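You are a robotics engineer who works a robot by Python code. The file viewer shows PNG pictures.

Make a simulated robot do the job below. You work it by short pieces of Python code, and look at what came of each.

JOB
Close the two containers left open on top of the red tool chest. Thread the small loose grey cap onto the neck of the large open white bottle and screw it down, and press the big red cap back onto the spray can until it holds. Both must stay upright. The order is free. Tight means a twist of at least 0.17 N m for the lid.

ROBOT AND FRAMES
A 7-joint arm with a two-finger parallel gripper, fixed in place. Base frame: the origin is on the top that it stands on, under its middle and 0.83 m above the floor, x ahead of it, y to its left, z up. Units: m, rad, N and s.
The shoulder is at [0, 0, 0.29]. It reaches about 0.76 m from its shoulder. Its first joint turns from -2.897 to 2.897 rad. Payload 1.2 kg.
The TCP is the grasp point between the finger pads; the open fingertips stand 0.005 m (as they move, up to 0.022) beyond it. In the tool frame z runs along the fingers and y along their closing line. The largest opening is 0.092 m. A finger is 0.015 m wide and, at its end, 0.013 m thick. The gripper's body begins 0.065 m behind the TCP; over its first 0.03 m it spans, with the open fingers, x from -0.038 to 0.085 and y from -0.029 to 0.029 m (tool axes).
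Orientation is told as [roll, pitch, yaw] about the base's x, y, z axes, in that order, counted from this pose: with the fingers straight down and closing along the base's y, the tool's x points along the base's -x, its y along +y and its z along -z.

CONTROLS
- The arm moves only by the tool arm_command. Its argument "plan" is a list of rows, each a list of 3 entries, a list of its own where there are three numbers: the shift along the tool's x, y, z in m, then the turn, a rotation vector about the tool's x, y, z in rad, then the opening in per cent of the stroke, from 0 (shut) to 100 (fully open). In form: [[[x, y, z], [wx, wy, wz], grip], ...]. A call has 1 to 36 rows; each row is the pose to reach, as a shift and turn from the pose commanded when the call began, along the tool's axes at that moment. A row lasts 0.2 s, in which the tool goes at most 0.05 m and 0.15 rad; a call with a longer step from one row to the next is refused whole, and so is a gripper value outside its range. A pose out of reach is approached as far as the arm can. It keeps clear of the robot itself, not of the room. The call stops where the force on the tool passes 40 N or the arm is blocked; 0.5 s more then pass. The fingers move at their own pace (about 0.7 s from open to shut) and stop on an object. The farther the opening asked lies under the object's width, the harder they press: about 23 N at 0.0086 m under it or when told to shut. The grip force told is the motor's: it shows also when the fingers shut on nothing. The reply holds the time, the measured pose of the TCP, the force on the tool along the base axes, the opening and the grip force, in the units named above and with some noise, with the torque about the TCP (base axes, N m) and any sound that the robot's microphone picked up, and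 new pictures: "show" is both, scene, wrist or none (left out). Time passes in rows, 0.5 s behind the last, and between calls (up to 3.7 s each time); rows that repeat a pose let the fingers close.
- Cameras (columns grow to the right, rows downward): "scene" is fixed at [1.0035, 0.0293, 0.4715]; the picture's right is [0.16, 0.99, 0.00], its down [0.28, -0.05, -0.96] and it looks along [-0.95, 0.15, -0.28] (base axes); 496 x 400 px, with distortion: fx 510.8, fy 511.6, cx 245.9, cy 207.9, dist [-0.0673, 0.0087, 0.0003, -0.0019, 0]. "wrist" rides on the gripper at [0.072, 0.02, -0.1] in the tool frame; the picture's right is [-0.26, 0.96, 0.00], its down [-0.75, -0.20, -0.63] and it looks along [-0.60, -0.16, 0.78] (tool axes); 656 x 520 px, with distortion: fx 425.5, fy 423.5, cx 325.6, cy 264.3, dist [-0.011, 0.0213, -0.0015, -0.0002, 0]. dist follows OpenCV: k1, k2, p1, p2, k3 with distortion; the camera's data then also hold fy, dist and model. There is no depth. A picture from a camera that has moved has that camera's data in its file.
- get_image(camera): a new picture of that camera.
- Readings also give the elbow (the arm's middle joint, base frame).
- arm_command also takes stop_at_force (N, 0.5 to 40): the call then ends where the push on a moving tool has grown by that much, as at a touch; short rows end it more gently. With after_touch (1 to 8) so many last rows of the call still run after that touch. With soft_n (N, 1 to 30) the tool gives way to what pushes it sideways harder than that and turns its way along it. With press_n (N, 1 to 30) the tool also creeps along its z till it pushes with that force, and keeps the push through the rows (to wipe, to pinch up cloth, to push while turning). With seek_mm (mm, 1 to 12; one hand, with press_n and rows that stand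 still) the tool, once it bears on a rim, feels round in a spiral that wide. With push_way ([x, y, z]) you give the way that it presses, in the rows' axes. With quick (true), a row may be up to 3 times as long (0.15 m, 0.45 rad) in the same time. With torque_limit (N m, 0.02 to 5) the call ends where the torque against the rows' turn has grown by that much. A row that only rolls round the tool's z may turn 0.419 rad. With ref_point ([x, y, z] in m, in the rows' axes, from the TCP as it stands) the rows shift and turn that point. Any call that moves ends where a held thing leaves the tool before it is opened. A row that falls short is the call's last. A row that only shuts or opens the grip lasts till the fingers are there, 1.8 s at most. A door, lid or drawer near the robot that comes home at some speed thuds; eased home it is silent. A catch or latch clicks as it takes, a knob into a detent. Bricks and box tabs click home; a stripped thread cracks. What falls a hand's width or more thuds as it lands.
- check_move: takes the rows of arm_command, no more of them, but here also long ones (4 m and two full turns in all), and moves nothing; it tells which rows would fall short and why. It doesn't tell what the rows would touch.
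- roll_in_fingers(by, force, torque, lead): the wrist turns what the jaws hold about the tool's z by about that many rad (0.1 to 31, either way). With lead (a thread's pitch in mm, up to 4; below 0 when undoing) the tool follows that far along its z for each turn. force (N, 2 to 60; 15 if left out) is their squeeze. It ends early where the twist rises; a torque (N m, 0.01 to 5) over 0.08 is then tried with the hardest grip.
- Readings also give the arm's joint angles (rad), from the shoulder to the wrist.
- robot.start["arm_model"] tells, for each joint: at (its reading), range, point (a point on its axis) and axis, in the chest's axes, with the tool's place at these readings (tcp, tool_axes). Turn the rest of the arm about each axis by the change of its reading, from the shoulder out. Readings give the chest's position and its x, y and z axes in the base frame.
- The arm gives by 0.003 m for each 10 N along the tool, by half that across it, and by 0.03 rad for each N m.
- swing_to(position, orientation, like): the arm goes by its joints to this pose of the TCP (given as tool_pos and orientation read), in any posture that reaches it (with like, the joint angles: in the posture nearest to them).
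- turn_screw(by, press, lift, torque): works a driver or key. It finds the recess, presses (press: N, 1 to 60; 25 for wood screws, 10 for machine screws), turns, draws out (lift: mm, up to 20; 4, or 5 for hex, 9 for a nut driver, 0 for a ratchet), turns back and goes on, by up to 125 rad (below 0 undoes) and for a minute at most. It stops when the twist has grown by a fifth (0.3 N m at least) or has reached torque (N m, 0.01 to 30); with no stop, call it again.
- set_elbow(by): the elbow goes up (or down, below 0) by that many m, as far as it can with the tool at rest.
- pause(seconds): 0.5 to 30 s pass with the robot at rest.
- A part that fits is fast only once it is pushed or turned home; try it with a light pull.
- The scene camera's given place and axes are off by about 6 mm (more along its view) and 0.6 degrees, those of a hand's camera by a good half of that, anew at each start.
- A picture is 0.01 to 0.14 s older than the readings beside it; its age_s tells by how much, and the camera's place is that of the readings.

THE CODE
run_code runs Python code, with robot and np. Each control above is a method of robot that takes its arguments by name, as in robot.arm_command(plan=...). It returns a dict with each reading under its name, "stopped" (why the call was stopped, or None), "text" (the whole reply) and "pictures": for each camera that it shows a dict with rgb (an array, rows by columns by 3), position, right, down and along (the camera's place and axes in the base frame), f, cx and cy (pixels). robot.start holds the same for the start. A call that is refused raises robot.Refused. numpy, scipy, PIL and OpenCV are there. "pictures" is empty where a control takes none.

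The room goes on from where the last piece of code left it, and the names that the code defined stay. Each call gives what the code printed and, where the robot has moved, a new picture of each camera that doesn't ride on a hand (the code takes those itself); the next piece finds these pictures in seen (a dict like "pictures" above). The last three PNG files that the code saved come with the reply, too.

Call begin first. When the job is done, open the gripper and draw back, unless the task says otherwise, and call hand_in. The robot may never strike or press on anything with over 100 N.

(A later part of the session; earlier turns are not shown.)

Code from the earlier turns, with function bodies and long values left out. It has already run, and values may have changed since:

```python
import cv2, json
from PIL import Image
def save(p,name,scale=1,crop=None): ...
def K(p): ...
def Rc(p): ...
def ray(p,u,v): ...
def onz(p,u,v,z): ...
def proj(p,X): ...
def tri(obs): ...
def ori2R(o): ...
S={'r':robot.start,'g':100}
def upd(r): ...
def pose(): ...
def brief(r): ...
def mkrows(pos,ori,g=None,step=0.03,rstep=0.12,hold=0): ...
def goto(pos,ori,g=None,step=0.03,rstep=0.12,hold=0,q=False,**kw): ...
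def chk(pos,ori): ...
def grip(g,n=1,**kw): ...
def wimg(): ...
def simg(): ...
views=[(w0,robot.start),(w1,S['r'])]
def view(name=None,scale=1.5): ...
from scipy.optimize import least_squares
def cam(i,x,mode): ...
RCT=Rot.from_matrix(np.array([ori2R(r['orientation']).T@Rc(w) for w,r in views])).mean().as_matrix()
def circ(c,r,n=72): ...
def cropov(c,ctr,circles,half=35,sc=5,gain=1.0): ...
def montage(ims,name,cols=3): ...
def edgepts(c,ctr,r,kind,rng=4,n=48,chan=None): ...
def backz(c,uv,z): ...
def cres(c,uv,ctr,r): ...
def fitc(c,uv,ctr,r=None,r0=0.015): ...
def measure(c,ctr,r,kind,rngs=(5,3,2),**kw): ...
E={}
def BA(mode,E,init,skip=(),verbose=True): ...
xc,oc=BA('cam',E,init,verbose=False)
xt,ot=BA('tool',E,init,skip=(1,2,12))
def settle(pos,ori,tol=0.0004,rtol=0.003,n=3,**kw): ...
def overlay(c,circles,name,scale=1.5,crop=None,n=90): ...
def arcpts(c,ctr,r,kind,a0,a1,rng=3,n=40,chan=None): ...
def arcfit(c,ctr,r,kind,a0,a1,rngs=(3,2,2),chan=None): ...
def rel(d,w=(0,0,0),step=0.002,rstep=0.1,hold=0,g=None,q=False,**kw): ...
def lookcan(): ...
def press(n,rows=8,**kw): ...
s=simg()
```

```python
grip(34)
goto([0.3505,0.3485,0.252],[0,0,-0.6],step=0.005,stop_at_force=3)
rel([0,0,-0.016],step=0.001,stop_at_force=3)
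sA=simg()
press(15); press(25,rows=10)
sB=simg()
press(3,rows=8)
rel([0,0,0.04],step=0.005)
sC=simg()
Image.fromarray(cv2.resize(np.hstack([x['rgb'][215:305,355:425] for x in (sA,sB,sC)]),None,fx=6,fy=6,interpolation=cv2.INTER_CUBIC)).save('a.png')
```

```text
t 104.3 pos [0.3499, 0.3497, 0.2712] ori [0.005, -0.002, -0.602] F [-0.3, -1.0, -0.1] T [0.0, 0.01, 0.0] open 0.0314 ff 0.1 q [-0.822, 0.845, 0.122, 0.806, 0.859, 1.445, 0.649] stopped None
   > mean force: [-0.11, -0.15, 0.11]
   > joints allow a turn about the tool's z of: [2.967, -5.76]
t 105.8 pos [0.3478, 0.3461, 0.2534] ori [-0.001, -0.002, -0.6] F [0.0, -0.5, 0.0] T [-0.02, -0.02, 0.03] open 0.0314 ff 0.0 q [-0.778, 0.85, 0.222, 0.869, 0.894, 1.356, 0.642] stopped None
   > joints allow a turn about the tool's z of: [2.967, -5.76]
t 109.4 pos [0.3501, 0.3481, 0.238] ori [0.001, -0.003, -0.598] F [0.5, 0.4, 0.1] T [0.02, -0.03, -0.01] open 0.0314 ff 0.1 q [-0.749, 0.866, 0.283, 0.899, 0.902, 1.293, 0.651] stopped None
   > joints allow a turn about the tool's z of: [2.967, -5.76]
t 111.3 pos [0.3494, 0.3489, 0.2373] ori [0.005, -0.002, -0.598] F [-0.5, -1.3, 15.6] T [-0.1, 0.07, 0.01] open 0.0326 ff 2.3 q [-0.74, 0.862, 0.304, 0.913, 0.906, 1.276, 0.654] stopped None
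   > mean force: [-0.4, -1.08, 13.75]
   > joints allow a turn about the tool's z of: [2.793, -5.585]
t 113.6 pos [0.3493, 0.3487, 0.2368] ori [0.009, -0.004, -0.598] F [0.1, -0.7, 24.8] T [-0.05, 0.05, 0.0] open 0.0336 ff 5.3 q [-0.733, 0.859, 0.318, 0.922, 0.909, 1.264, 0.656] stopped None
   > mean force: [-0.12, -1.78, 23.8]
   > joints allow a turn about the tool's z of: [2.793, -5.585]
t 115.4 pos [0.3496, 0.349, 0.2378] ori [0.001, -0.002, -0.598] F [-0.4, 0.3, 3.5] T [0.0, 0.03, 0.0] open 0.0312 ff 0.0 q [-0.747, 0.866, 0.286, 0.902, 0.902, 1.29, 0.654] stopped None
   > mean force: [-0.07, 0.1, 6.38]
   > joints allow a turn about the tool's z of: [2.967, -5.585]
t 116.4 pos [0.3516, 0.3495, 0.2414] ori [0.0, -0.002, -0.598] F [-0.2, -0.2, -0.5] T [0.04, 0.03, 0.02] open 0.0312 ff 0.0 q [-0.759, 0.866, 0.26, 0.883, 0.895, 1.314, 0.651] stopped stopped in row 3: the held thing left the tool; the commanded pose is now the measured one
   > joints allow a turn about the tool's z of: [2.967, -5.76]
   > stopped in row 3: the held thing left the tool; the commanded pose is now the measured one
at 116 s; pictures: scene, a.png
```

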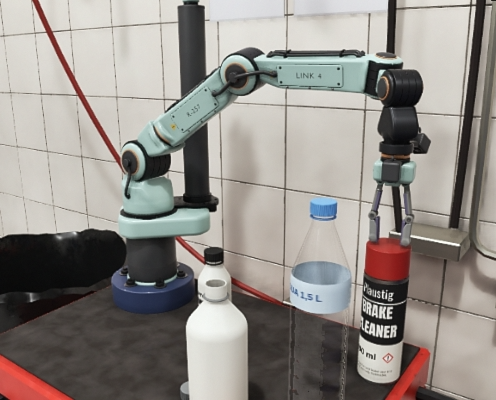

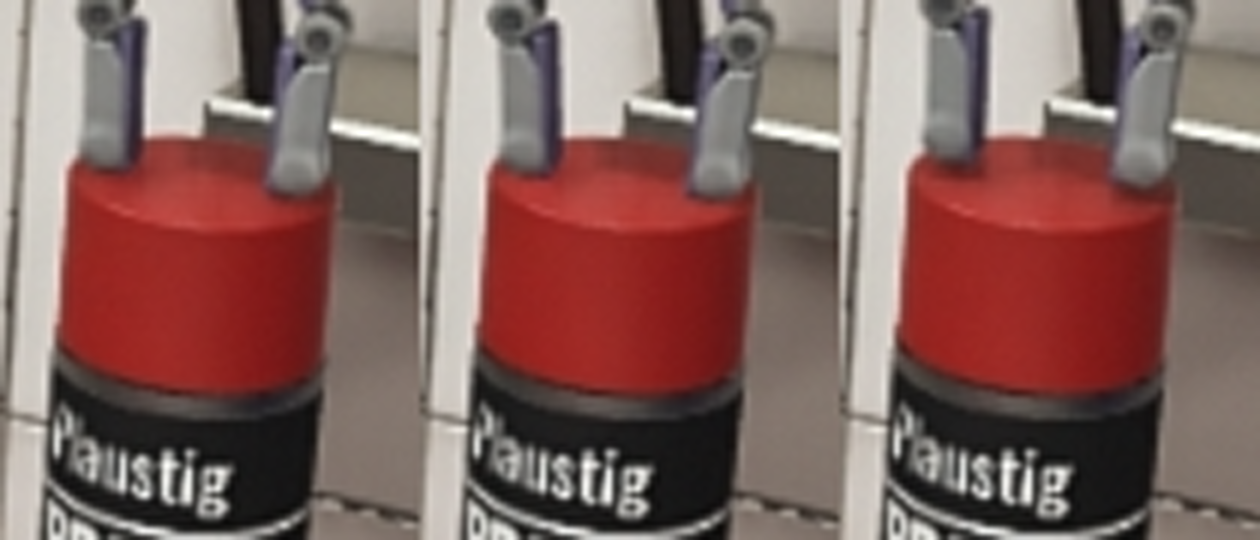

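```python
rel([0,0,0.05],step=0.01,q=True)
goto([0.30,0.33,0.35],[0,0,-0.5],q=True)
goto([0.27,0.15,0.35],[0,0,0.0],q=True)
goto([0.29,0.0,0.30],[0,0,0.3],q=True,g=60)
goto([0.295,0.0,0.16],[0,0,0.46],step=0.02,hold=1)
w=view('w.png')
i=len(views)-1
for m,x in (('tool',xt),('cam',xc)):
    c=cam(i,x,m)
    e,ctr,rr,err=measure(c,[0.3534,0.0568,0.0226],0.0163,'in',rngs=(8,4,3,2)); print(m,ctr,rr,err,len(e))
E['grey',i]=e
```

```text
t 124.6 pos [0.2942, -0.0014, 0.1606] ori [0.002, 0.004, 0.456] F [-0.6, 0.4, 0.3] T [-0.01, 0.01, -0.01] open 0.0553 ff 0.0 q [0.475, 0.347, 0.59, 2.222, 0.234, 0.618, -0.506] stopped None
   > joints allow a turn about the tool's z of: [3.491, -2.443]
26 tool [ 0.2942 -0.0012  0.1607] [0.002, 0.004, 0.456] cam in tool [ 0.0712  0.0205 -0.1006] along [-0.6033 -0.1646  0.7804]
tool [0.3539 0.0553 0.0226] 0.016170219270681734 0.16318627346774525 48
cam [0.3558 0.0573 0.0226] 0.016183822863290398 0.13995289436023023 48
at 125 s; pictures: scene, w.png
```

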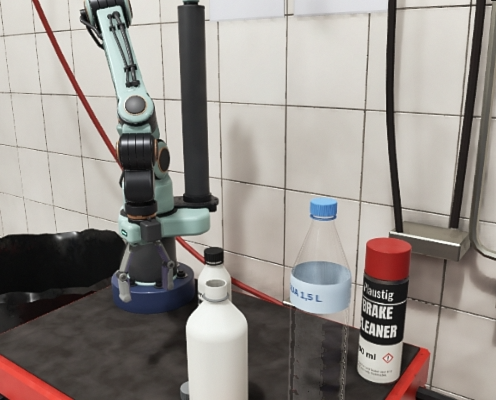

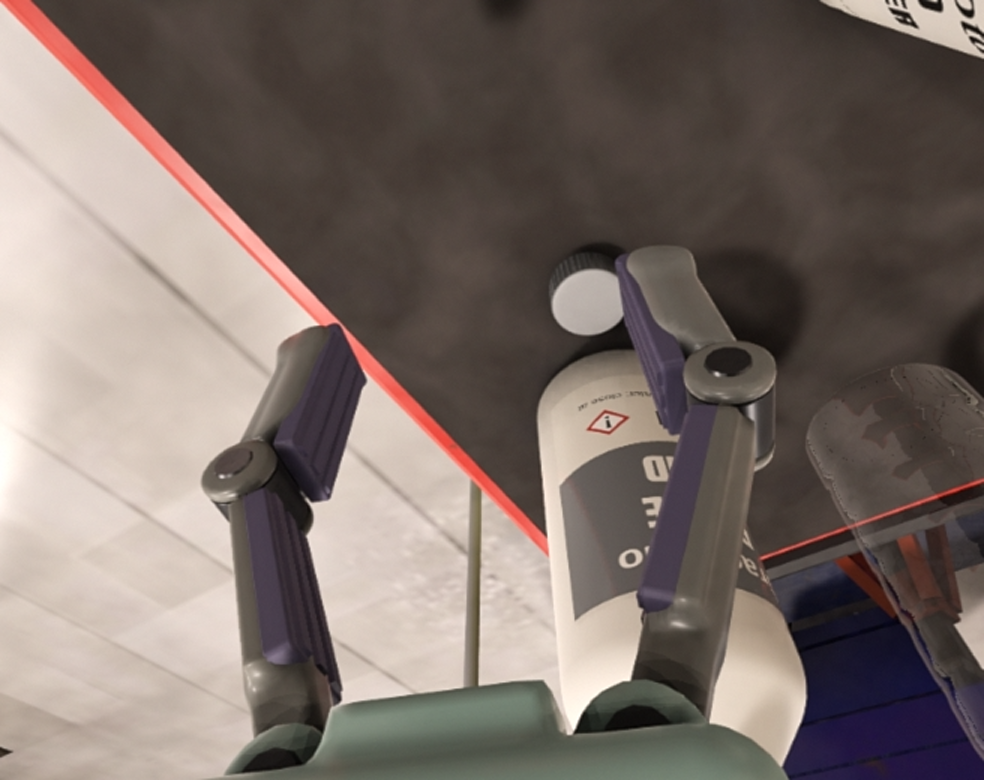

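```python
SPOT=np.array([0.29,-0.02])
goto([SPOT[0],SPOT[1],0.045],[0,0,0.46],step=0.015,g=35,hold=1)
r=rel([0,0,-0.035],step=0.0015,stop_at_force=2.5)
r=upd(robot.pause(seconds=0.5)); brief(r)
zt=r['tool_pos'][2]
w=view('w.png')
rel([0,0,0.04],step=0.01)
```

```text
t 127.2 pos [0.2907, -0.02, 0.0414] ori [-0.002, -0.001, 0.464] F [0.1, 0.1, -0.4] T [-0.03, 0.03, 0.0] open 0.032 ff 0.0 q [0.412, 0.733, 0.454, 2.253, 0.304, 0.194, -0.592] stopped None
   > joints allow a turn about the tool's z of: [3.665, -2.443]
t 131.1 pos [0.291, -0.0181, 0.0209] ori [-0.002, -0.001, 0.464] F [-0.5, 0.0, 0.6] T [0.02, 0.01, -0.02] open 0.032 ff 0.1 q [0.393, 0.81, 0.433, 2.232, 0.312, 0.138, -0.593] stopped stopped in row 17: the force on the tool changed by as much as was asked; the commanded pose now lies on the row's line, as far along as the tool got
   > joints allow a turn about the tool's z of: [3.665, -2.443]
   > stopped in row 17: the force on the tool changed by as much as was asked; the commanded pose now lies on the row's line, as far along as the tool got
t 131.6 pos [0.291, -0.0181, 0.021] ori [-0.002, -0.001, 0.464] F [0.2, 0.3, -0.7] T [0.0, -0.01, -0.02] open 0.032 ff 0.1 q [0.393, 0.81, 0.433, 2.232, 0.312, 0.138, -0.593] stopped None
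   > mean force: [0.08, -0.29, 0.36]
27 tool [ 0.291  -0.0181  0.021 ] [-0.002, -0.001, 0.464] cam in tool [ 0.0723  0.0199 -0.1002] along [-0.6049 -0.1629  0.7795]
t 133.4 pos [0.291, -0.0189, 0.0609] ori [-0.002, -0.003, 0.464] F [1.0, -0.2, -0.1] T [0.0, -0.02, 0.02] open 0.032 ff 0.0 q [0.417, 0.665, 0.461, 2.264, 0.288, 0.251, -0.583] stopped None
   > joints allow a turn about the tool's z of: [3.665, -2.443]
at 133 s; pictures: scene, w.png
```

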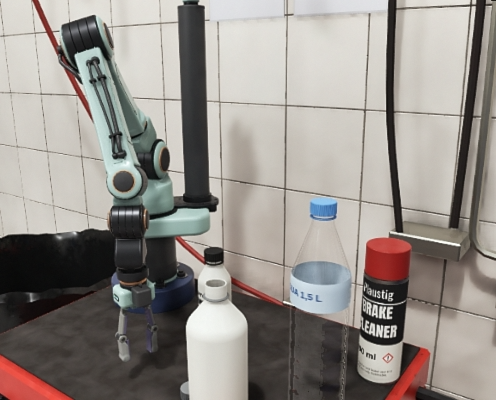

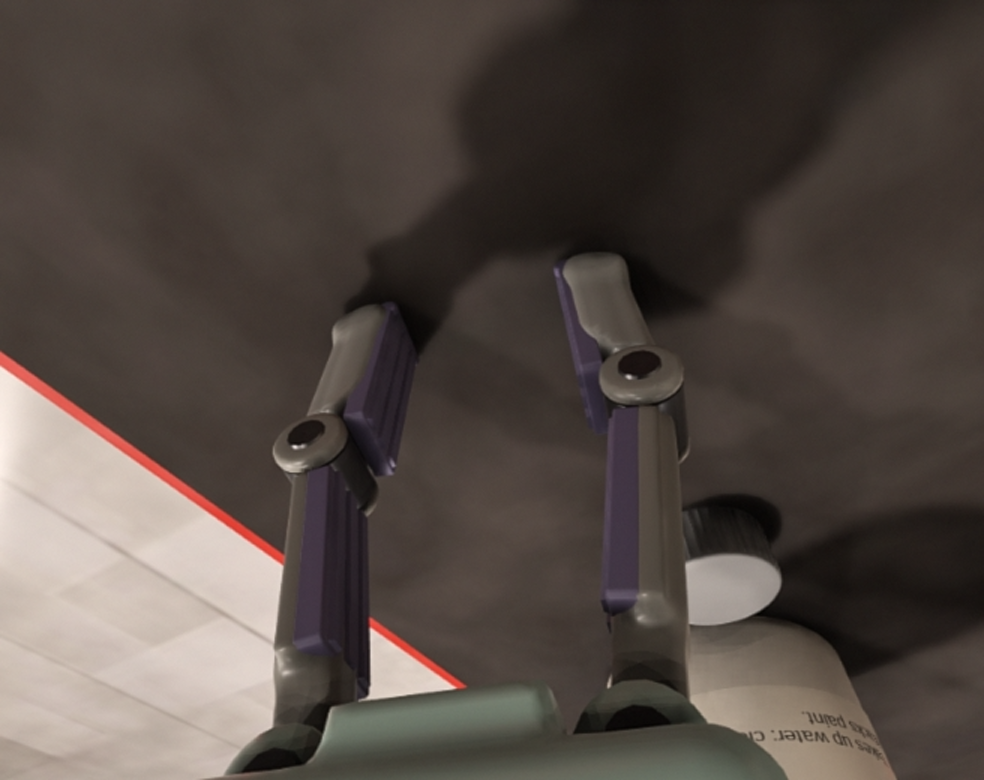

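```python
xt2=xt.copy(); xt2[:3]+=RCT.T@np.array([0,0,0.005])
xc2=xc.copy(); xc2[:3]+=RCT.T@np.array([0,0,0.006])
OT=[0,-0.3,0.46]; zt_=ori2R(OT)[:,2]
G=np.array([0.3537,0.0565,0.011])-0.0142*zt_; print(G,zt_)
chk(G,OT)
goto([0.30,0.01,0.085],OT,step=0.015,rstep=0.06,g=55,q=True)
goto(G-0.05*zt_,OT,step=0.008,stop_at_force=3)
w=view('w.png'); i=len(views)-1
for m,x in (('tool',xt2),('cam',xc2)):
    c=cam(i,x,m)
    e,ctr,rr,err=measure(c,[0.3537,0.0565,0.0176],0.0163,'in',rngs=(10,5,3,2)); print(m,ctr,rr,err,len(e))
```

```text
[0.3499 0.0546 0.0246] [ 0.2648  0.1312 -0.9553]
every row is in reach
t 137.5 pos [0.3362, 0.0453, 0.0723] ori [-0.003, -0.295, 0.455] F [0.6, 0.1, 0.3] T [-0.02, 0.02, -0.03] open 0.0503 ff 0.1 q [0.358, 0.663, 0.538, 2.286, 0.204, -0.017, -0.445] stopped None
   > joints allow a turn about the tool's z of: [3.491, -2.443]
28 tool [0.3365 0.0452 0.0725] [-0.002, -0.297, 0.457] cam in tool [ 0.0718  0.0219 -0.0998] along [-0.6017 -0.1622  0.7821]
tool [0.3523 0.0544 0.0176] 0.016095687619316942 0.16598246300148892 48
cam [0.3521 0.0577 0.0176] 0.01596551048755613 0.2042061916728821 48
at 138 s; pictures: scene, w.png
```

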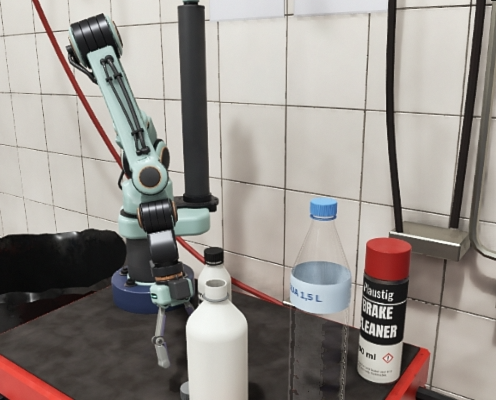

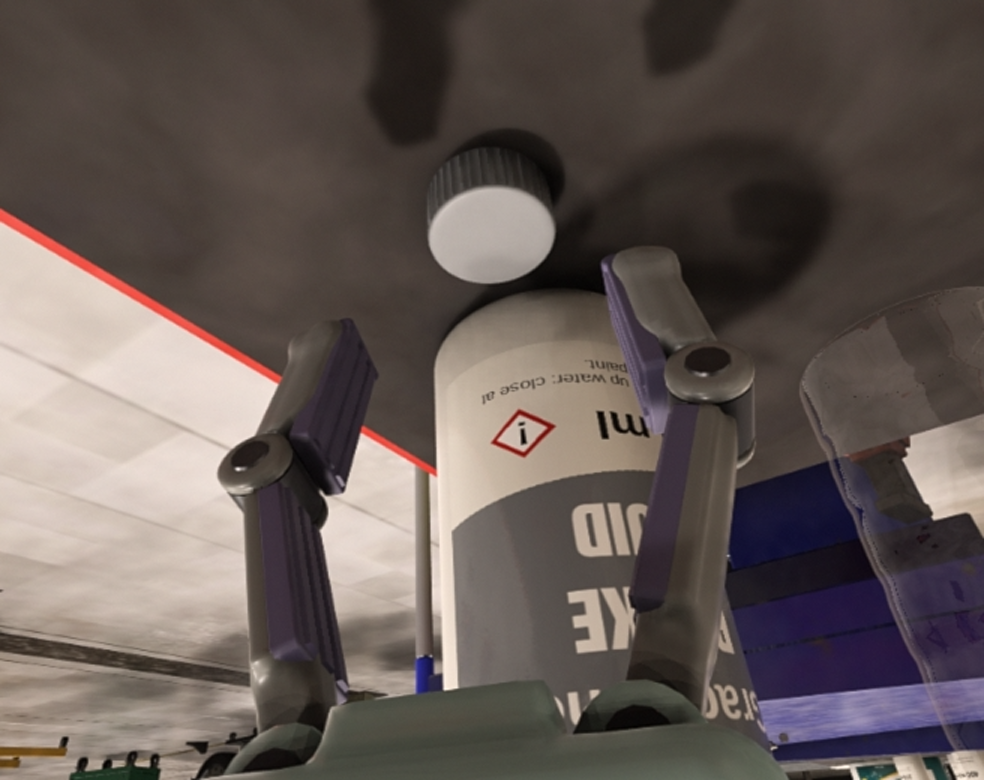

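```python
rel([0.0125,0.0075,-0.047],step=0.003,stop_at_force=2.5)
w=view('w.png'); i=len(views)-1
c=cam(i,xt2,'tool'); p,R=pose()
e,ctr,rr,err=measure(c,np.r_[(p+0.0085*R[:,2])[:2],0.0176],0.0163,'in',rngs=(12,6,3,2)); print(ctr,rr,err,len(e),'in tool',R.T@(ctr-p))
```

```text
t 141.8 pos [0.3492, 0.055, 0.0278] ori [-0.002, -0.295, 0.457] F [0.0, 0.4, -0.3] T [-0.01, -0.02, 0.01] open 0.0503 ff 0.1 q [0.291, 0.846, 0.492, 2.192, 0.234, -0.11, -0.466] stopped None
   > joints allow a turn about the tool's z of: [3.491, -2.618]
29 tool [0.3494 0.0551 0.028 ] [-0.002, -0.295, 0.457] cam in tool [ 0.0713  0.019  -0.0997] along [-0.6055 -0.1631  0.7789]
[0.3517 0.0565 0.0176] 0.016210432613038818 0.25463122626600015 48 in tool [0.0005 0.0003 0.0107]
at 142 s; pictures: scene, w.png
```

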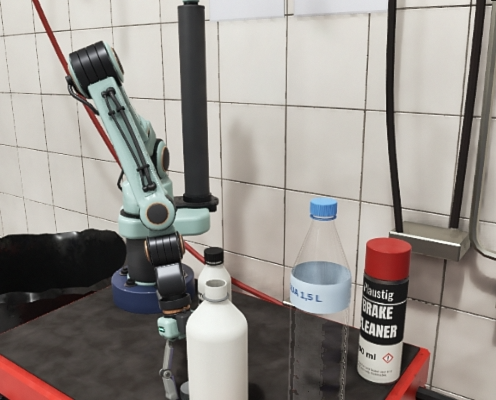

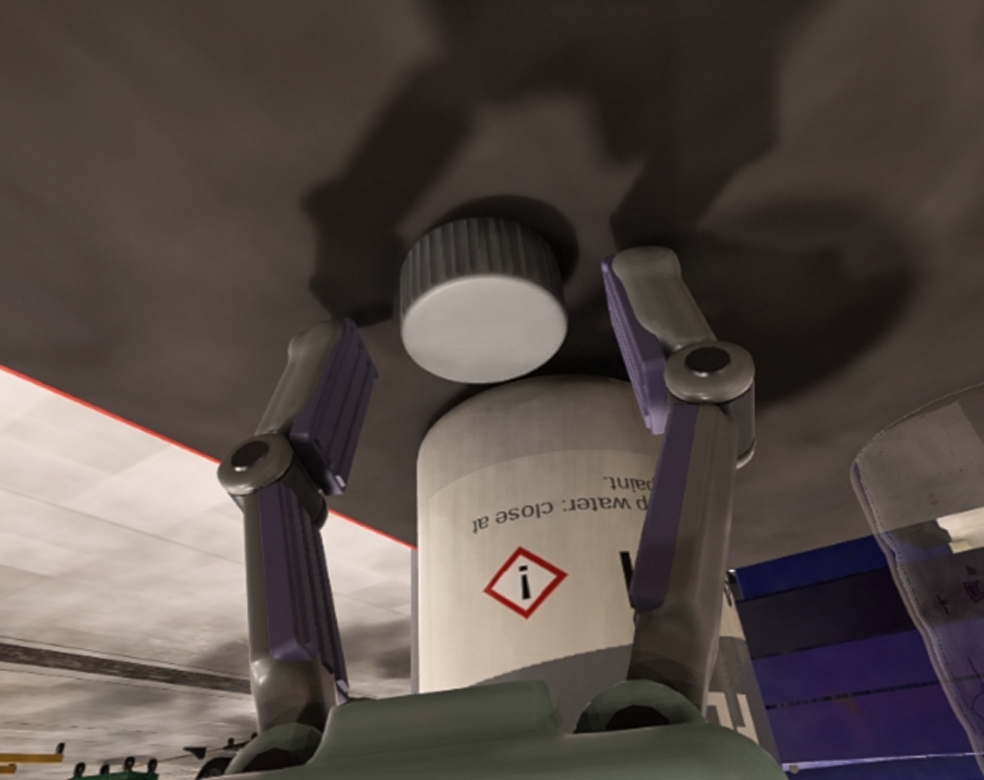

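```python
rel([-0.001,-0.0005,-0.002],step=0.001,stop_at_force=2.5)
grip(40); grip(28)
zg=S['r']['tool_pos'][2]
rel([-0.004,-0.002,0.015],step=0.004)
w=view('w.png')
```

```text
t 143.5 pos [0.3488, 0.0547, 0.023] ori [-0.001, -0.297, 0.458] F [-0.8, -0.1, -0.2] T [-0.01, 0.0, 0.02] open 0.0503 ff 0.1 q [0.309, 0.864, 0.511, 2.197, 0.251, -0.127, -0.473] stopped None
   > joints allow a turn about the tool's z of: [3.491, -2.618]
t 144.1 pos [0.3488, 0.0547, 0.0229] ori [-0.001, -0.297, 0.458] F [1.1, 0.5, 1.0] T [0.0, 0.04, -0.01] open 0.037 ff 0.1 q [0.311, 0.864, 0.511, 2.197, 0.251, -0.127, -0.473] stopped None
   > mean force: [0.27, -0.12, -0.12]
   > joints allow a turn about the tool's z of: [3.491, -2.618]
t 144.7 pos [0.3488, 0.0547, 0.0229] ori [-0.001, -0.297, 0.458] F [-0.1, -1.1, 0.5] T [0.02, -0.01, -0.03] open 0.0325 ff 15.6 q [0.311, 0.864, 0.511, 2.197, 0.251, -0.129, -0.473] stopped None
   > mean force: [0.07, 0.22, 0.3]
   > joints allow a turn about the tool's z of: [3.491, -2.618]
t 145.8 pos [0.3452, 0.0503, 0.0393] ori [0.0, -0.297, 0.459] F [0.3, 0.4, -0.1] T [-0.03, 0.04, -0.02] open 0.0325 ff 15.1 q [0.328, 0.805, 0.522, 2.227, 0.241, -0.098, -0.468] stopped None
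   > joints allow a turn about the tool's z of: [3.491, -2.618]
30 tool [0.3451 0.0502 0.039 ] [-0.001, -0.296, 0.461] cam in tool [ 0.0713  0.022  -0.0988] along [-0.6035 -0.1652  0.78  ]
at 146 s; pictures: scene, w.png
```

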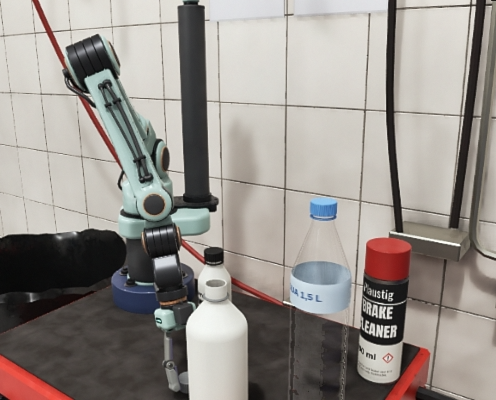

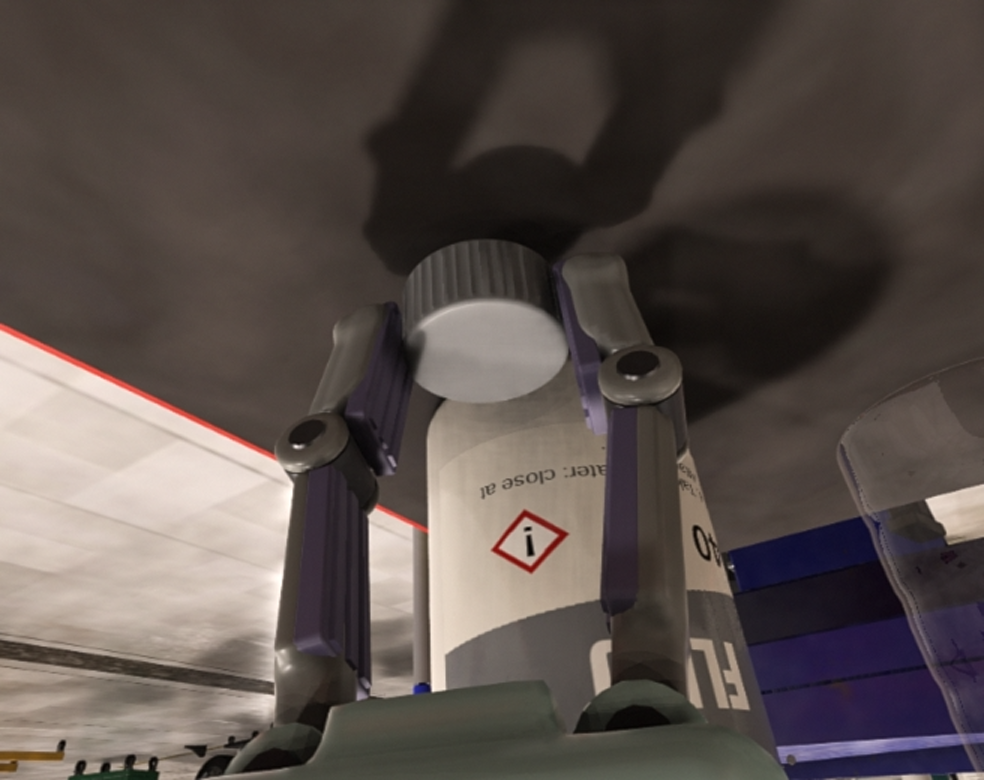

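```python
chk([0.315,-0.02,0.024],OT)
goto([0.315,-0.02,0.036],OT,step=0.012,hold=1)
rel([0,0,-0.02],step=0.001,stop_at_force=2)
grip(45); grip(55)
rel(-0.045*zt_,step=0.008)
goto([0.318,-0.018,0.07],[0,0,0.46],step=0.01,rstep=0.06,hold=1)
w=view('w.png'); i=len(views)-1
for m,x in (('tool',xt2),('cam',xc2)):
    c=cam(i,x,m)
    e,ctr,rr,err=measure(c,[0.318,-0.018,0.0176],0.0163,'in',rngs=(14,6,3,2)); print(m,ctr,rr,err,len(e))
```

```text
every row is in reach
t 148.2 pos [0.3152, -0.0157, 0.0373] ori [-0.001, -0.296, 0.461] F [0.3, -0.2, 0.3] T [-0.01, -0.02, -0.01] open 0.0325 ff 15.2 q [0.529, 0.763, 0.429, 2.335, 0.103, -0.143, -0.7] stopped None
   > joints allow a turn about the tool's z of: [3.665, -2.269]
t 151.6 pos [0.3151, -0.0188, 0.024] ori [-0.001, -0.296, 0.461] F [0.8, 0.1, -0.9] T [-0.01, 0.0, 0.03] open 0.0325 ff 14.4 q [0.524, 0.813, 0.414, 2.327, 0.105, -0.185, -0.716] stopped stopped in row 15: the force on the tool changed by as much as was asked; the commanded pose now lies on the row's line, as far along as the tool got
   > joints allow a turn about the tool's z of: [3.665, -2.269]
   > stopped in row 15: the force on the tool changed by as much as was asked; the commanded pose now lies on the row's line, as far along as the tool got
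t 152.5 pos [0.3154, -0.0188, 0.024] ori [-0.001, -0.296, 0.461] F [-0.7, 0.0, 0.1] T [0.02, 0.0, -0.02] open 0.0414 ff 0.0 q [0.524, 0.815, 0.414, 2.327, 0.105, -0.185, -0.716] stopped None
   > mean force: [0.14, 0.45, 0.21]
   > joints allow a turn about the tool's z of: [3.665, -2.269]
t 153.1 pos [0.3154, -0.0189, 0.0239] ori [-0.001, -0.296, 0.461] F [0.8, -0.6, 0.4] T [-0.02, 0.03, 0.01] open 0.0505 ff 0.0 q [0.524, 0.815, 0.414, 2.327, 0.105, -0.185, -0.716] stopped None
   > mean force: [-0.21, 0.15, 0.08]
   > joints allow a turn about the tool's z of: [3.665, -2.269]
t 154.7 pos [0.3019, -0.0228, 0.0673] ori [-0.001, -0.296, 0.461] F [-0.4, 0.1, -0.2] T [0.01, -0.01, 0.01] open 0.0505 ff 0.1 q [0.576, 0.625, 0.436, 2.407, 0.061, -0.077, -0.705] stopped None
   > joints allow a turn about the tool's z of: [3.665, -2.269]
t 156.1 pos [0.3178, -0.0185, 0.0702] ori [0.001, -0.009, 0.457] F [0.2, -0.9, 0.4] T [-0.04, 0.02, -0.01] open 0.0505 ff 0.0 q [0.386, 0.67, 0.435, 2.152, 0.276, 0.347, -0.592] stopped None
   > joints allow a turn about the tool's z of: [3.665, -2.443]
31 tool [ 0.3178 -0.0186  0.0701] [0.0, -0.01, 0.457] cam in tool [ 0.0717  0.0191 -0.0999] along [-0.6026 -0.1631  0.7812]
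tool [ 0.318  -0.015   0.0176] 0.016197055700304167 0.10342907732222856 48
cam [ 0.3193 -0.0143  0.0176] 0.01607293170404272 0.15196668317578668 48
at 157 s; pictures: scene, w.png
```

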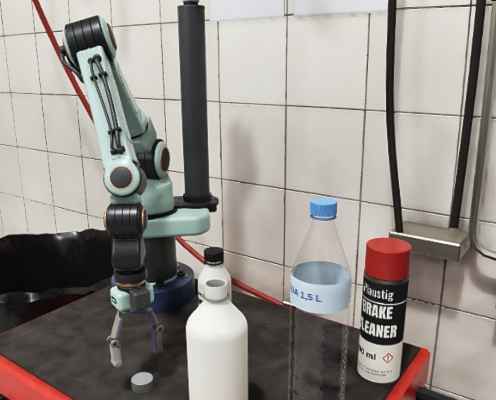

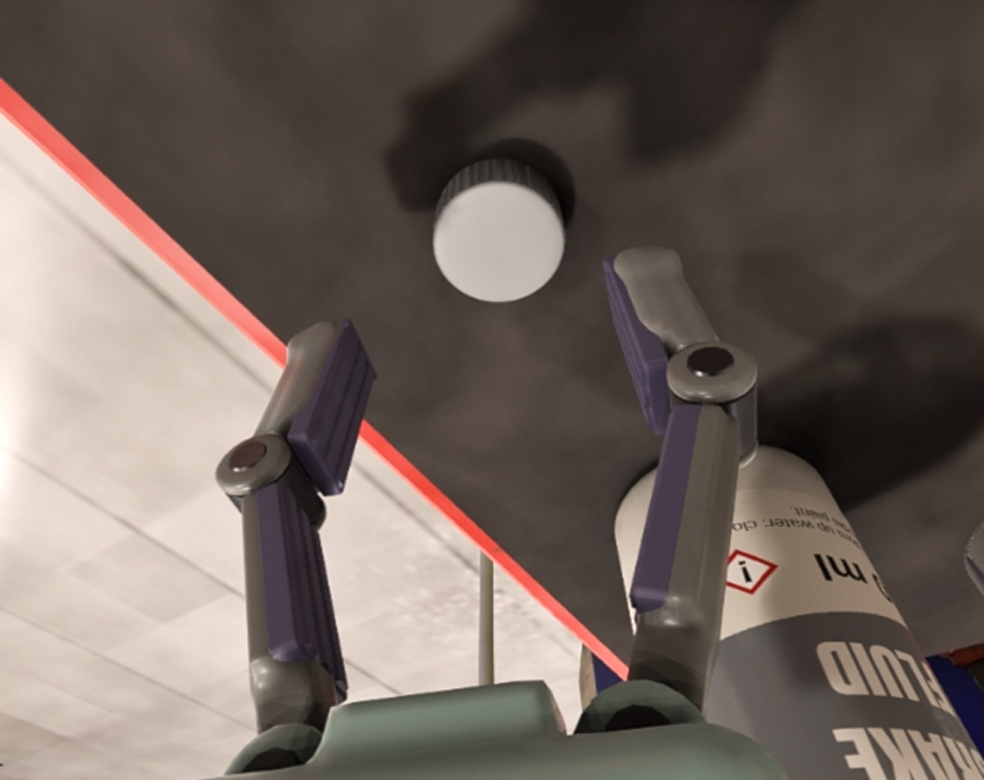

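```python
def capin(z=0.0176,rngs=(12,6,3,2)):
    w=view('w.png'); c=cam(len(views)-1,xt2,'tool'); p,R=pose()
    e,ctr,rr,err=measure(c,np.r_[p[:2],z],0.0163,'in',rngs=rngs); print(ctr,round(rr,5),round(err,2),len(e),'in tool',R.T@(ctr-p)); return ctr-p,e
goto([0.318,-0.015,0.045],[0,0,0.46],step=0.005,hold=1)
d,e=capin()
rel([d[0],d[1],0.0245-S['r']['tool_pos'][2]],step=0.002,stop_at_force=2.5)
d,e=capin()
```

```text
t 158.2 pos [0.3182, -0.0178, 0.0432] ori [-0.004, 0.002, 0.457] F [0.0, -0.1, 0.0] T [-0.03, 0.0, -0.01] open 0.0505 ff 0.0 q [0.356, 0.757, 0.414, 2.135, 0.293, 0.283, -0.588] stopped None
   > joints allow a turn about the tool's z of: [3.665, -2.443]
32 tool [ 0.3182 -0.0178  0.0433] [-0.004, 0.002, 0.457] cam in tool [ 0.0727  0.0214 -0.101 ] along [-0.6033 -0.1609  0.7811]
[ 0.3187 -0.0169  0.0176] 0.01607 0.19 48 in tool [-0.0009  0.0007  0.0257]
t 161.1 pos [0.3189, -0.0153, 0.0261] ori [-0.004, 0.002, 0.457] F [0.3, -0.8, 0.0] T [0.02, 0.03, 0.0] open 0.0505 ff 0.0 q [0.34, 0.819, 0.4, 2.117, 0.298, 0.237, -0.588] stopped None
   > joints allow a turn about the tool's z of: [3.665, -2.443]
33 tool [ 0.3189 -0.0153  0.0262] [-0.004, 0.002, 0.457] cam in tool [ 0.0731  0.019  -0.0996] along [-0.6039 -0.1617  0.7805]
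[ 0.319  -0.0156  0.0176] 0.01629 0.29 48 in tool [ 0.     -0.0003  0.0086]
at 162 s; pictures: scene, w.png
```

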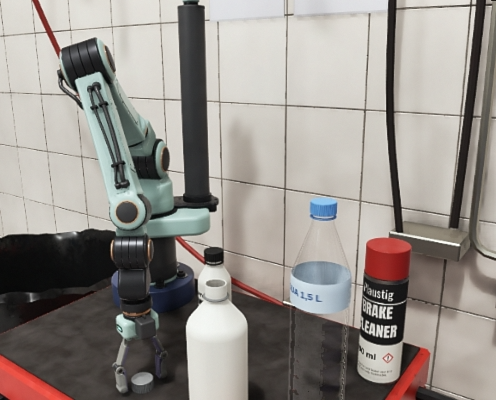

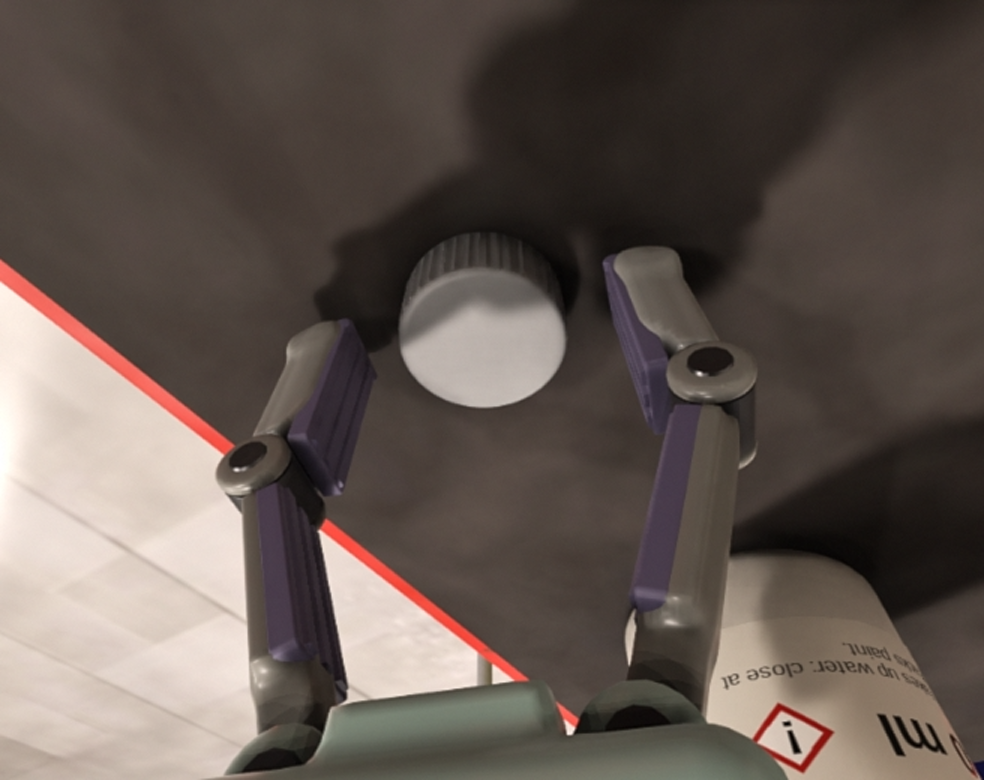

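```python
rel([0,0,-0.0015],step=0.001,hold=1)
grip(40); grip(31); grip(20)
zg=S['r']['tool_pos'][2]
d,e=capin()
capoff=-d[2]
rel([0,0,0.03],step=0.006)
d,e=capin(z=S['r']['tool_pos'][2]-capoff)
```

```text
t 162.3 pos [0.3208, -0.0142, 0.0243] ori [-0.004, 0.002, 0.457] F [0.0, -0.4, -0.1] T [0.02, 0.02, 0.0] open 0.0505 ff 0.1 q [0.337, 0.822, 0.4, 2.115, 0.3, 0.236, -0.586] stopped None
   > joints allow a turn about the tool's z of: [3.665, -2.443]
t 163.1 pos [0.3209, -0.0141, 0.0242] ori [0.001, 0.003, 0.467] F [0.2, -0.4, -0.1] T [0.0, -0.03, -0.03] open 0.0367 ff 0.1 q [0.335, 0.822, 0.398, 2.115, 0.298, 0.236, -0.595] stopped None
   > mean force: [0.29, 0.06, 0.02]
   > joints allow a turn about the tool's z of: [3.665, -2.443]
t 164.0 pos [0.3209, -0.0142, 0.0242] ori [0.001, 0.003, 0.465] F [0.1, 0.1, 0.5] T [-0.01, -0.03, 0.01] open 0.0322 ff 9.1 q [0.337, 0.822, 0.398, 2.115, 0.298, 0.236, -0.593] stopped None
   > mean force: [-0.09, -0.01, 0.13]
   > joints allow a turn about the tool's z of: [3.665, -2.443]
t 164.3 pos [0.3208, -0.0141, 0.0242] ori [0.001, 0.003, 0.467] F [-1.2, -0.1, 0.5] T [0.02, -0.04, 0.0] open 0.0322 ff 22.0 q [0.335, 0.822, 0.398, 2.115, 0.298, 0.236, -0.593] stopped None
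   > mean force: [-0.16, 0.02, 0.22]
   > joints allow a turn about the tool's z of: [3.665, -2.443]
34 tool [ 0.3208 -0.0141  0.0242] [0.001, 0.003, 0.467] cam in tool [ 0.0732  0.0202 -0.1017] along [-0.6043 -0.1667  0.7791]
[ 0.3196 -0.0148  0.0176] 0.01611 0.32 48 in tool [ 0.0014 -0.0001  0.0066]
t 166.3 pos [0.3185, -0.015, 0.0535] ori [0.001, 0.003, 0.467] F [0.3, -0.2, 0.6] T [0.02, -0.03, 0.02] open 0.0322 ff 22.4 q [0.351, 0.723, 0.415, 2.138, 0.286, 0.314, -0.588] stopped None
   > joints allow a turn about the tool's z of: [3.665, -2.443]
35 tool [ 0.3186 -0.015   0.0536] [0.001, 0.003, 0.467] cam in tool [ 0.0711  0.0203 -0.1008] along [-0.6035 -0.1663  0.7798]
[ 0.3175 -0.0157  0.0469] 0.01612 0.35 48 in tool [ 0.0013 -0.0001  0.0067]
at 167 s; pictures: scene, w.png
```

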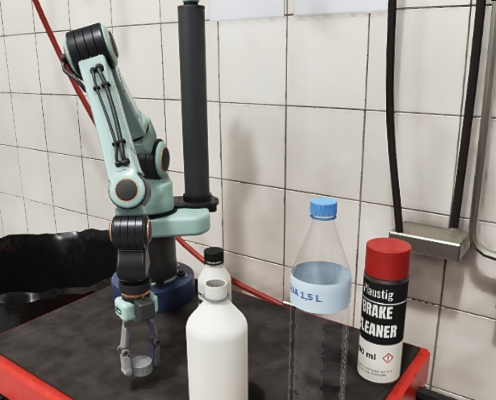

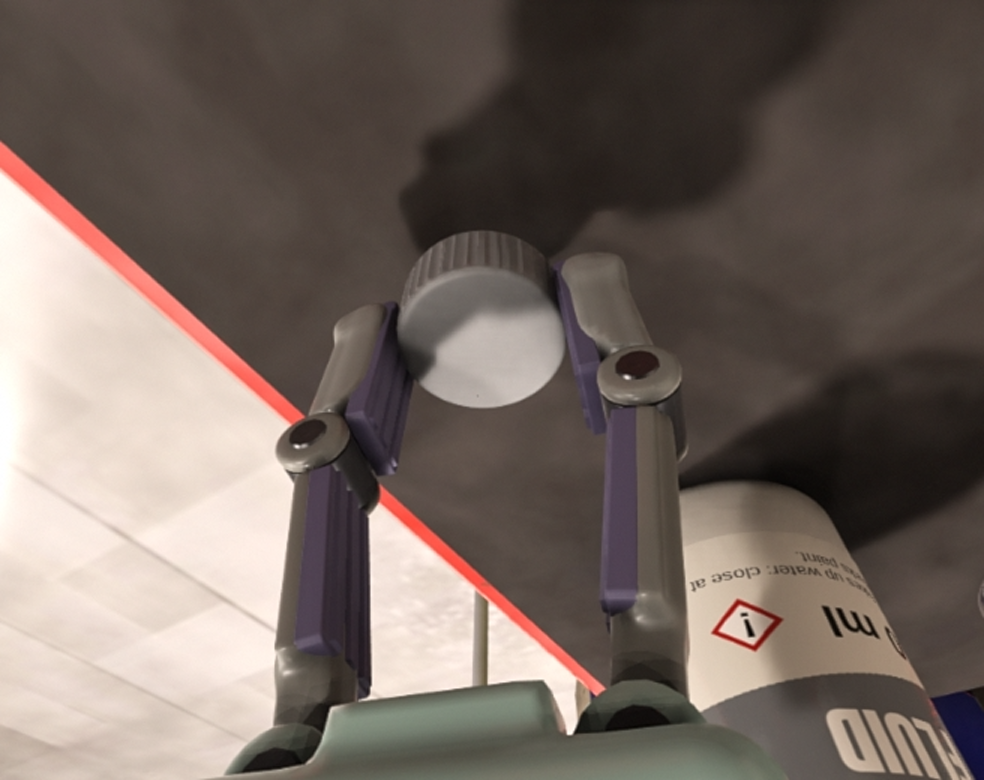

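```python
goto([0.3186,-0.015,0.30],[0,0,0.6],step=0.025,q=True)
goto([0.39,0.02,0.31],[0,0,2.7],q=True)
goto([0.4184,0.0895,0.305],[0,0,2.7],step=0.015,hold=2)
def neckfit(i,guess=(0.4184,0.0895),z=0.209):
    out={}
    for m,x in (('tool',xt2),('cam',xc2)):
        c=cam(i,x,m)
        e,ctr,rr,err=measure(c,np.r_[guess,z],0.013,'ridge',rngs=(6,3,2)); print(m,ctr,round(rr,5),round(err,2),len(e)); out[m]=ctr
    return out
w=view('w.png'); o=neckfit(len(views)-1)
```

```text
t 174.7 pos [0.4183, 0.0899, 0.3052] ori [-0.006, -0.003, 2.706] F [-0.3, -0.7, 0.1] T [0.01, 0.01, -0.01] open 0.0322 ff 22.2 q [-0.18, 0.471, 0.059, 1.332, 0.087, 1.337, -2.559] stopped None
   > mean force: [0.29, 0.45, -0.2]
   > joints allow a turn about the tool's z of: [6.283, -1.571]
36 tool [0.4184 0.0895 0.3049] [-0.006, -0.003, 2.706] cam in tool [ 0.0717  0.019  -0.1021] along [-0.6035 -0.1623  0.7807]
tool [0.4191 0.0895 0.209 ] 0.0131 0.1 48
cam [0.4169 0.0905 0.209 ] 0.01317 0.1 48
at 175 s; pictures: scene, w.png
```

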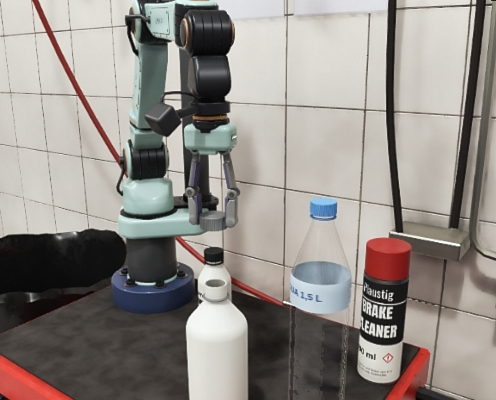

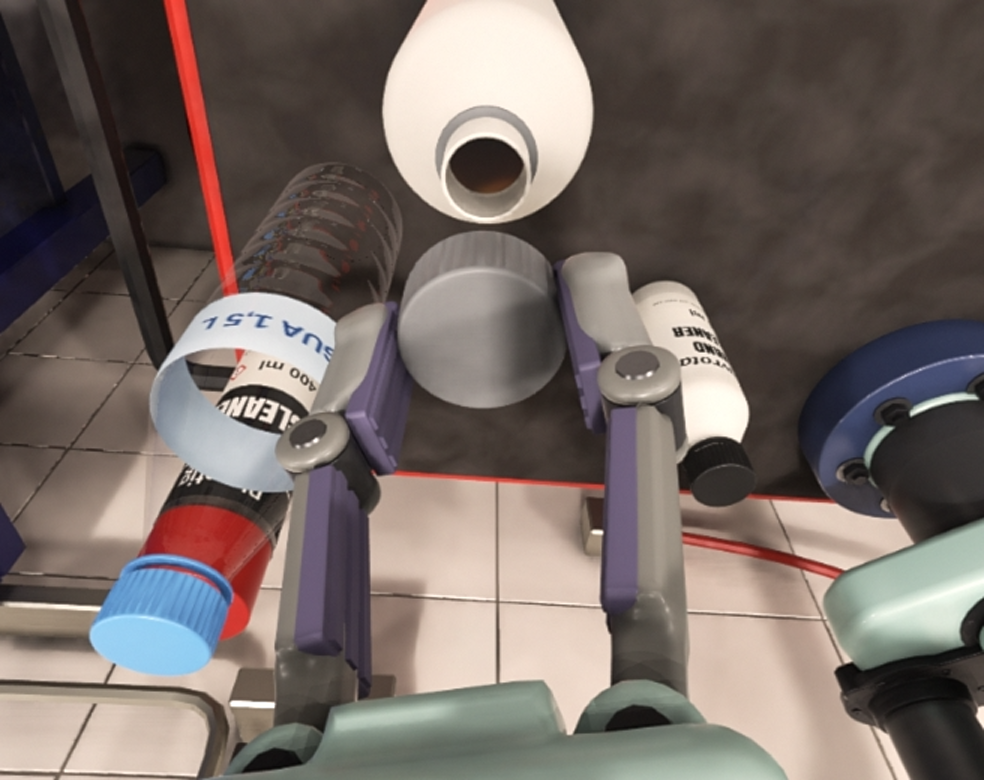

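```python
NECK=np.array([0.4188,0.0895])
c=cam(36,xt2,'tool')
a=cropov(c,np.r_[NECK,0.2],[(np.r_[0.4191,0.0895,0.209],0.013),(np.r_[0.4191,0.0895,0.1915],0.0137),(np.r_[0.4191,0.0895,0.1915],0.0165)],half=55,sc=6)
Image.fromarray(a).save('b.png')
# cap offset +1 mm along tool x
p,R=pose(); tgt=NECK-0.001*R[:2,0]
goto([tgt[0],tgt[1],0.245],[0,0,2.7],step=0.005,stop_at_force=2.5)
w=view(); i=len(views)-1
c=cam(i,xt2,'tool'); p,R=pose()
overlay(c,[(np.r_[NECK,0.209],0.013,(0,255,0)),(np.r_[NECK,0.1915],0.0137,(255,0,0)),(np.r_[NECK,0.1915],0.0165,(255,0,0))],'a.png',5,(240,90,410,280),n=36)
s=simg(); save(s,'s.png',8,(175,220,255,320))
```

```text
t 178.1 pos [0.4187, 0.0882, 0.2447] ori [0.004, -0.002, 2.7] F [0.1, 0.3, -0.8] T [0.0, -0.01, 0.0] open 0.0322 ff 21.8 q [-0.18, 0.52, 0.056, 1.48, 0.072, 1.145, -2.532] stopped None
   > joints allow a turn about the tool's z of: [6.283, -1.396]
37 tool [0.4187 0.0882 0.2447] [0.004, -0.002, 2.698] cam in tool [ 0.0708  0.0177 -0.1032] along [-0.6017 -0.1648  0.7815]
at 179 s; pictures: scene, b.png, a.png, s.png
```

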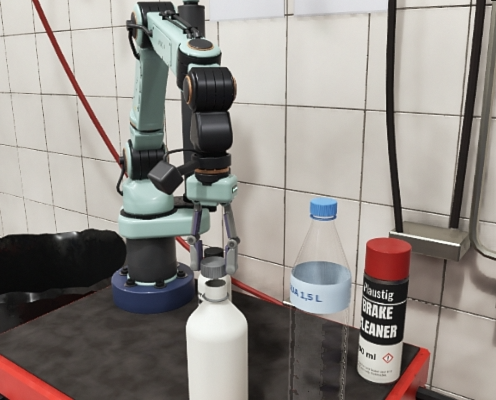

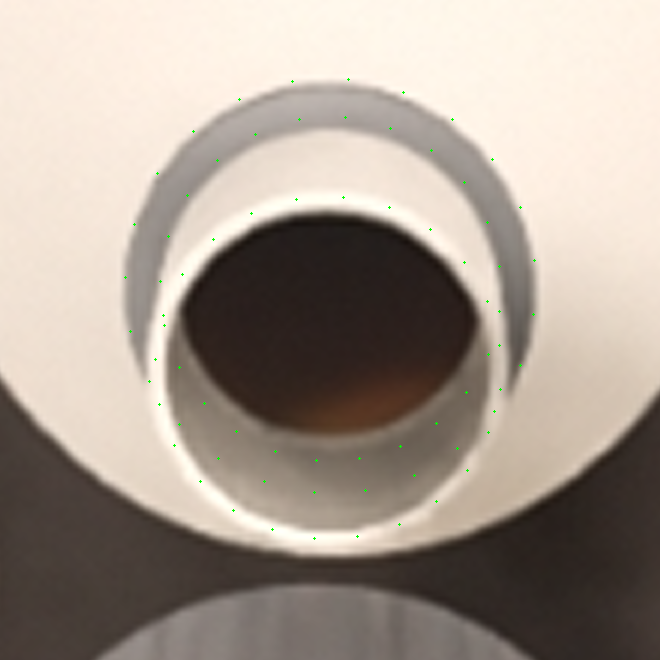

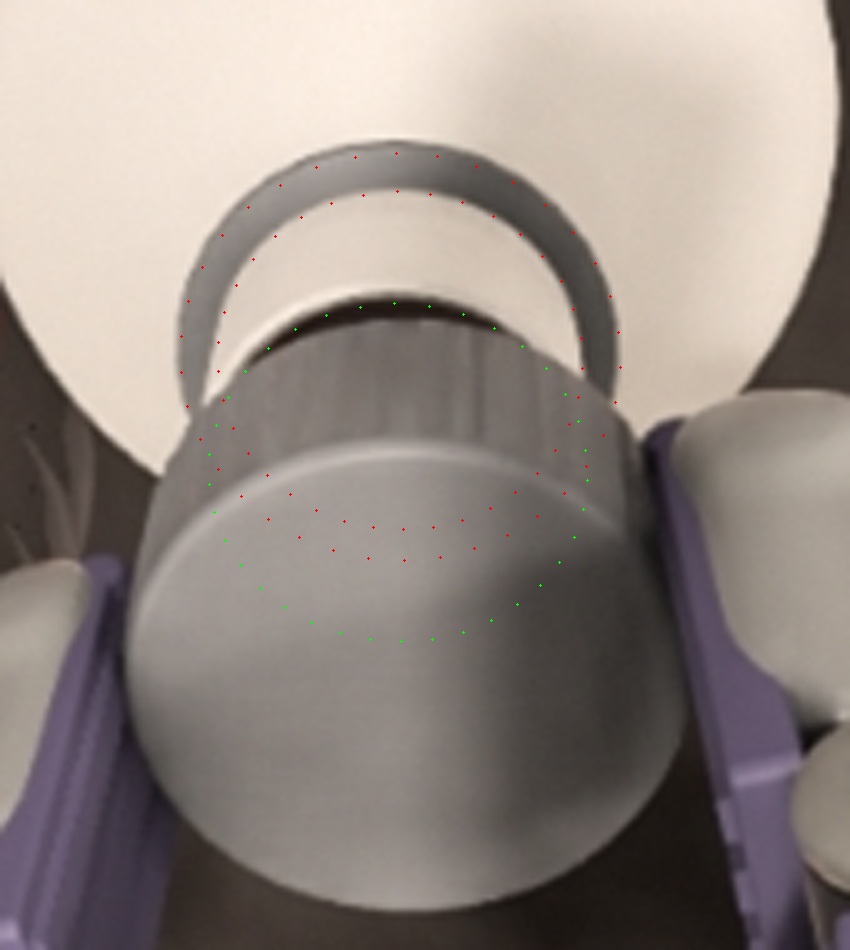

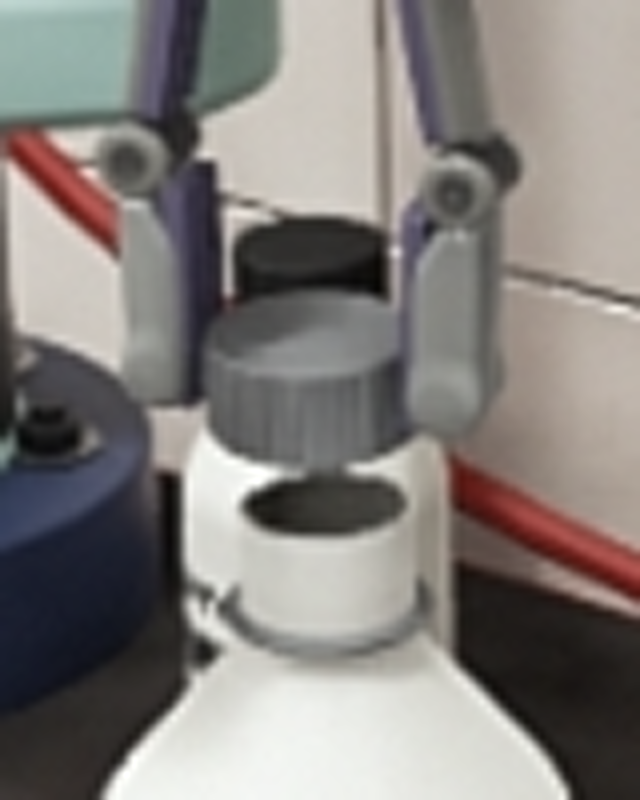

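```python
c36=cam(36,xt2,'tool'); N36=np.array([0.4191,0.0895])
eo=arcpts(c36,np.r_[N36,0.1925],0.0165,'out',-1.9,1.9,rng=2.5,n=60)
ei=arcpts(c36,np.r_[N36,0.195],0.0139,'in',-1.3,1.3,rng=2.5,n=60)
COL={}
for nm,e,g0 in (('o',eo,[0.1925,0.0165]),('i',ei,[0.195,0.0139])):
    s=least_squares(lambda x:cres(c36,e,np.r_[N36,x[0]],x[1]),g0,loss='soft_l1',f_scale=0.3,x_scale=0.001); COL[nm]=s.x; print(nm,s.x,np.median(abs(s.fun)),len(e))
def collar(i,guess,span=1.7,dz0=0.,show='a.png',rngs=(4,3,2)):
    c=cam(i,xt2,'tool'); x=np.r_[guess,dz0]
    for k,rg in enumerate(rngs):
        eo=arcpts(c,np.r_[x[:2],COL['o'][0]+x[2]],COL['o'][1],'out',-span,span,rng=rg,n=60)
        f=lambda x:np.r_[cres(c,eo,np.r_[x[:2],COL['o'][0]+x[2]],COL['o'][1]),x[2]/0.002]
        s=least_squares(f,x,loss='soft_l1',f_scale=0.3,x_scale=0.001); x=s.x
    r=views[i][1]; p=np.array(r['tool_pos']); R=ori2R(r['orientation'])
    print('collar xy,dz',x,'err',np.median(abs(s.fun)).round(2),len(eo),' neck-tcp',(x[:2]-p[:2]),'rim below tcp',round(p[2]-0.209-x[2],4))
    if show: overlay(c,[(np.r_[x[:2],COL['o'][0]+x[2]],COL['o'][1],(255,0,0)),(np.r_[x[:2],0.209+x[2]],0.013,(0,255,0))],show,5,(240,90,410,280),n=36)
    return x
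x=collar(37,[0.4192,0.0893],dz0=-0.001)
p,R=pose(); print('cap bottom centre',p+R@np.array([0.001,-0.0001,0.0245]))
```

```text
o [0.1927 0.0165] 0.13715377437766157 60
i [0.1943 0.0135] 0.06765503201895293 60
collar xy,dz [ 0.4197  0.0891 -0.001 ] err 0.1 60  neck-tcp [0.001  0.0009] rim below tcp 0.0367
cap bottom centre [0.4196 0.0878 0.2202]
at 179 s; pictures: a.png
```

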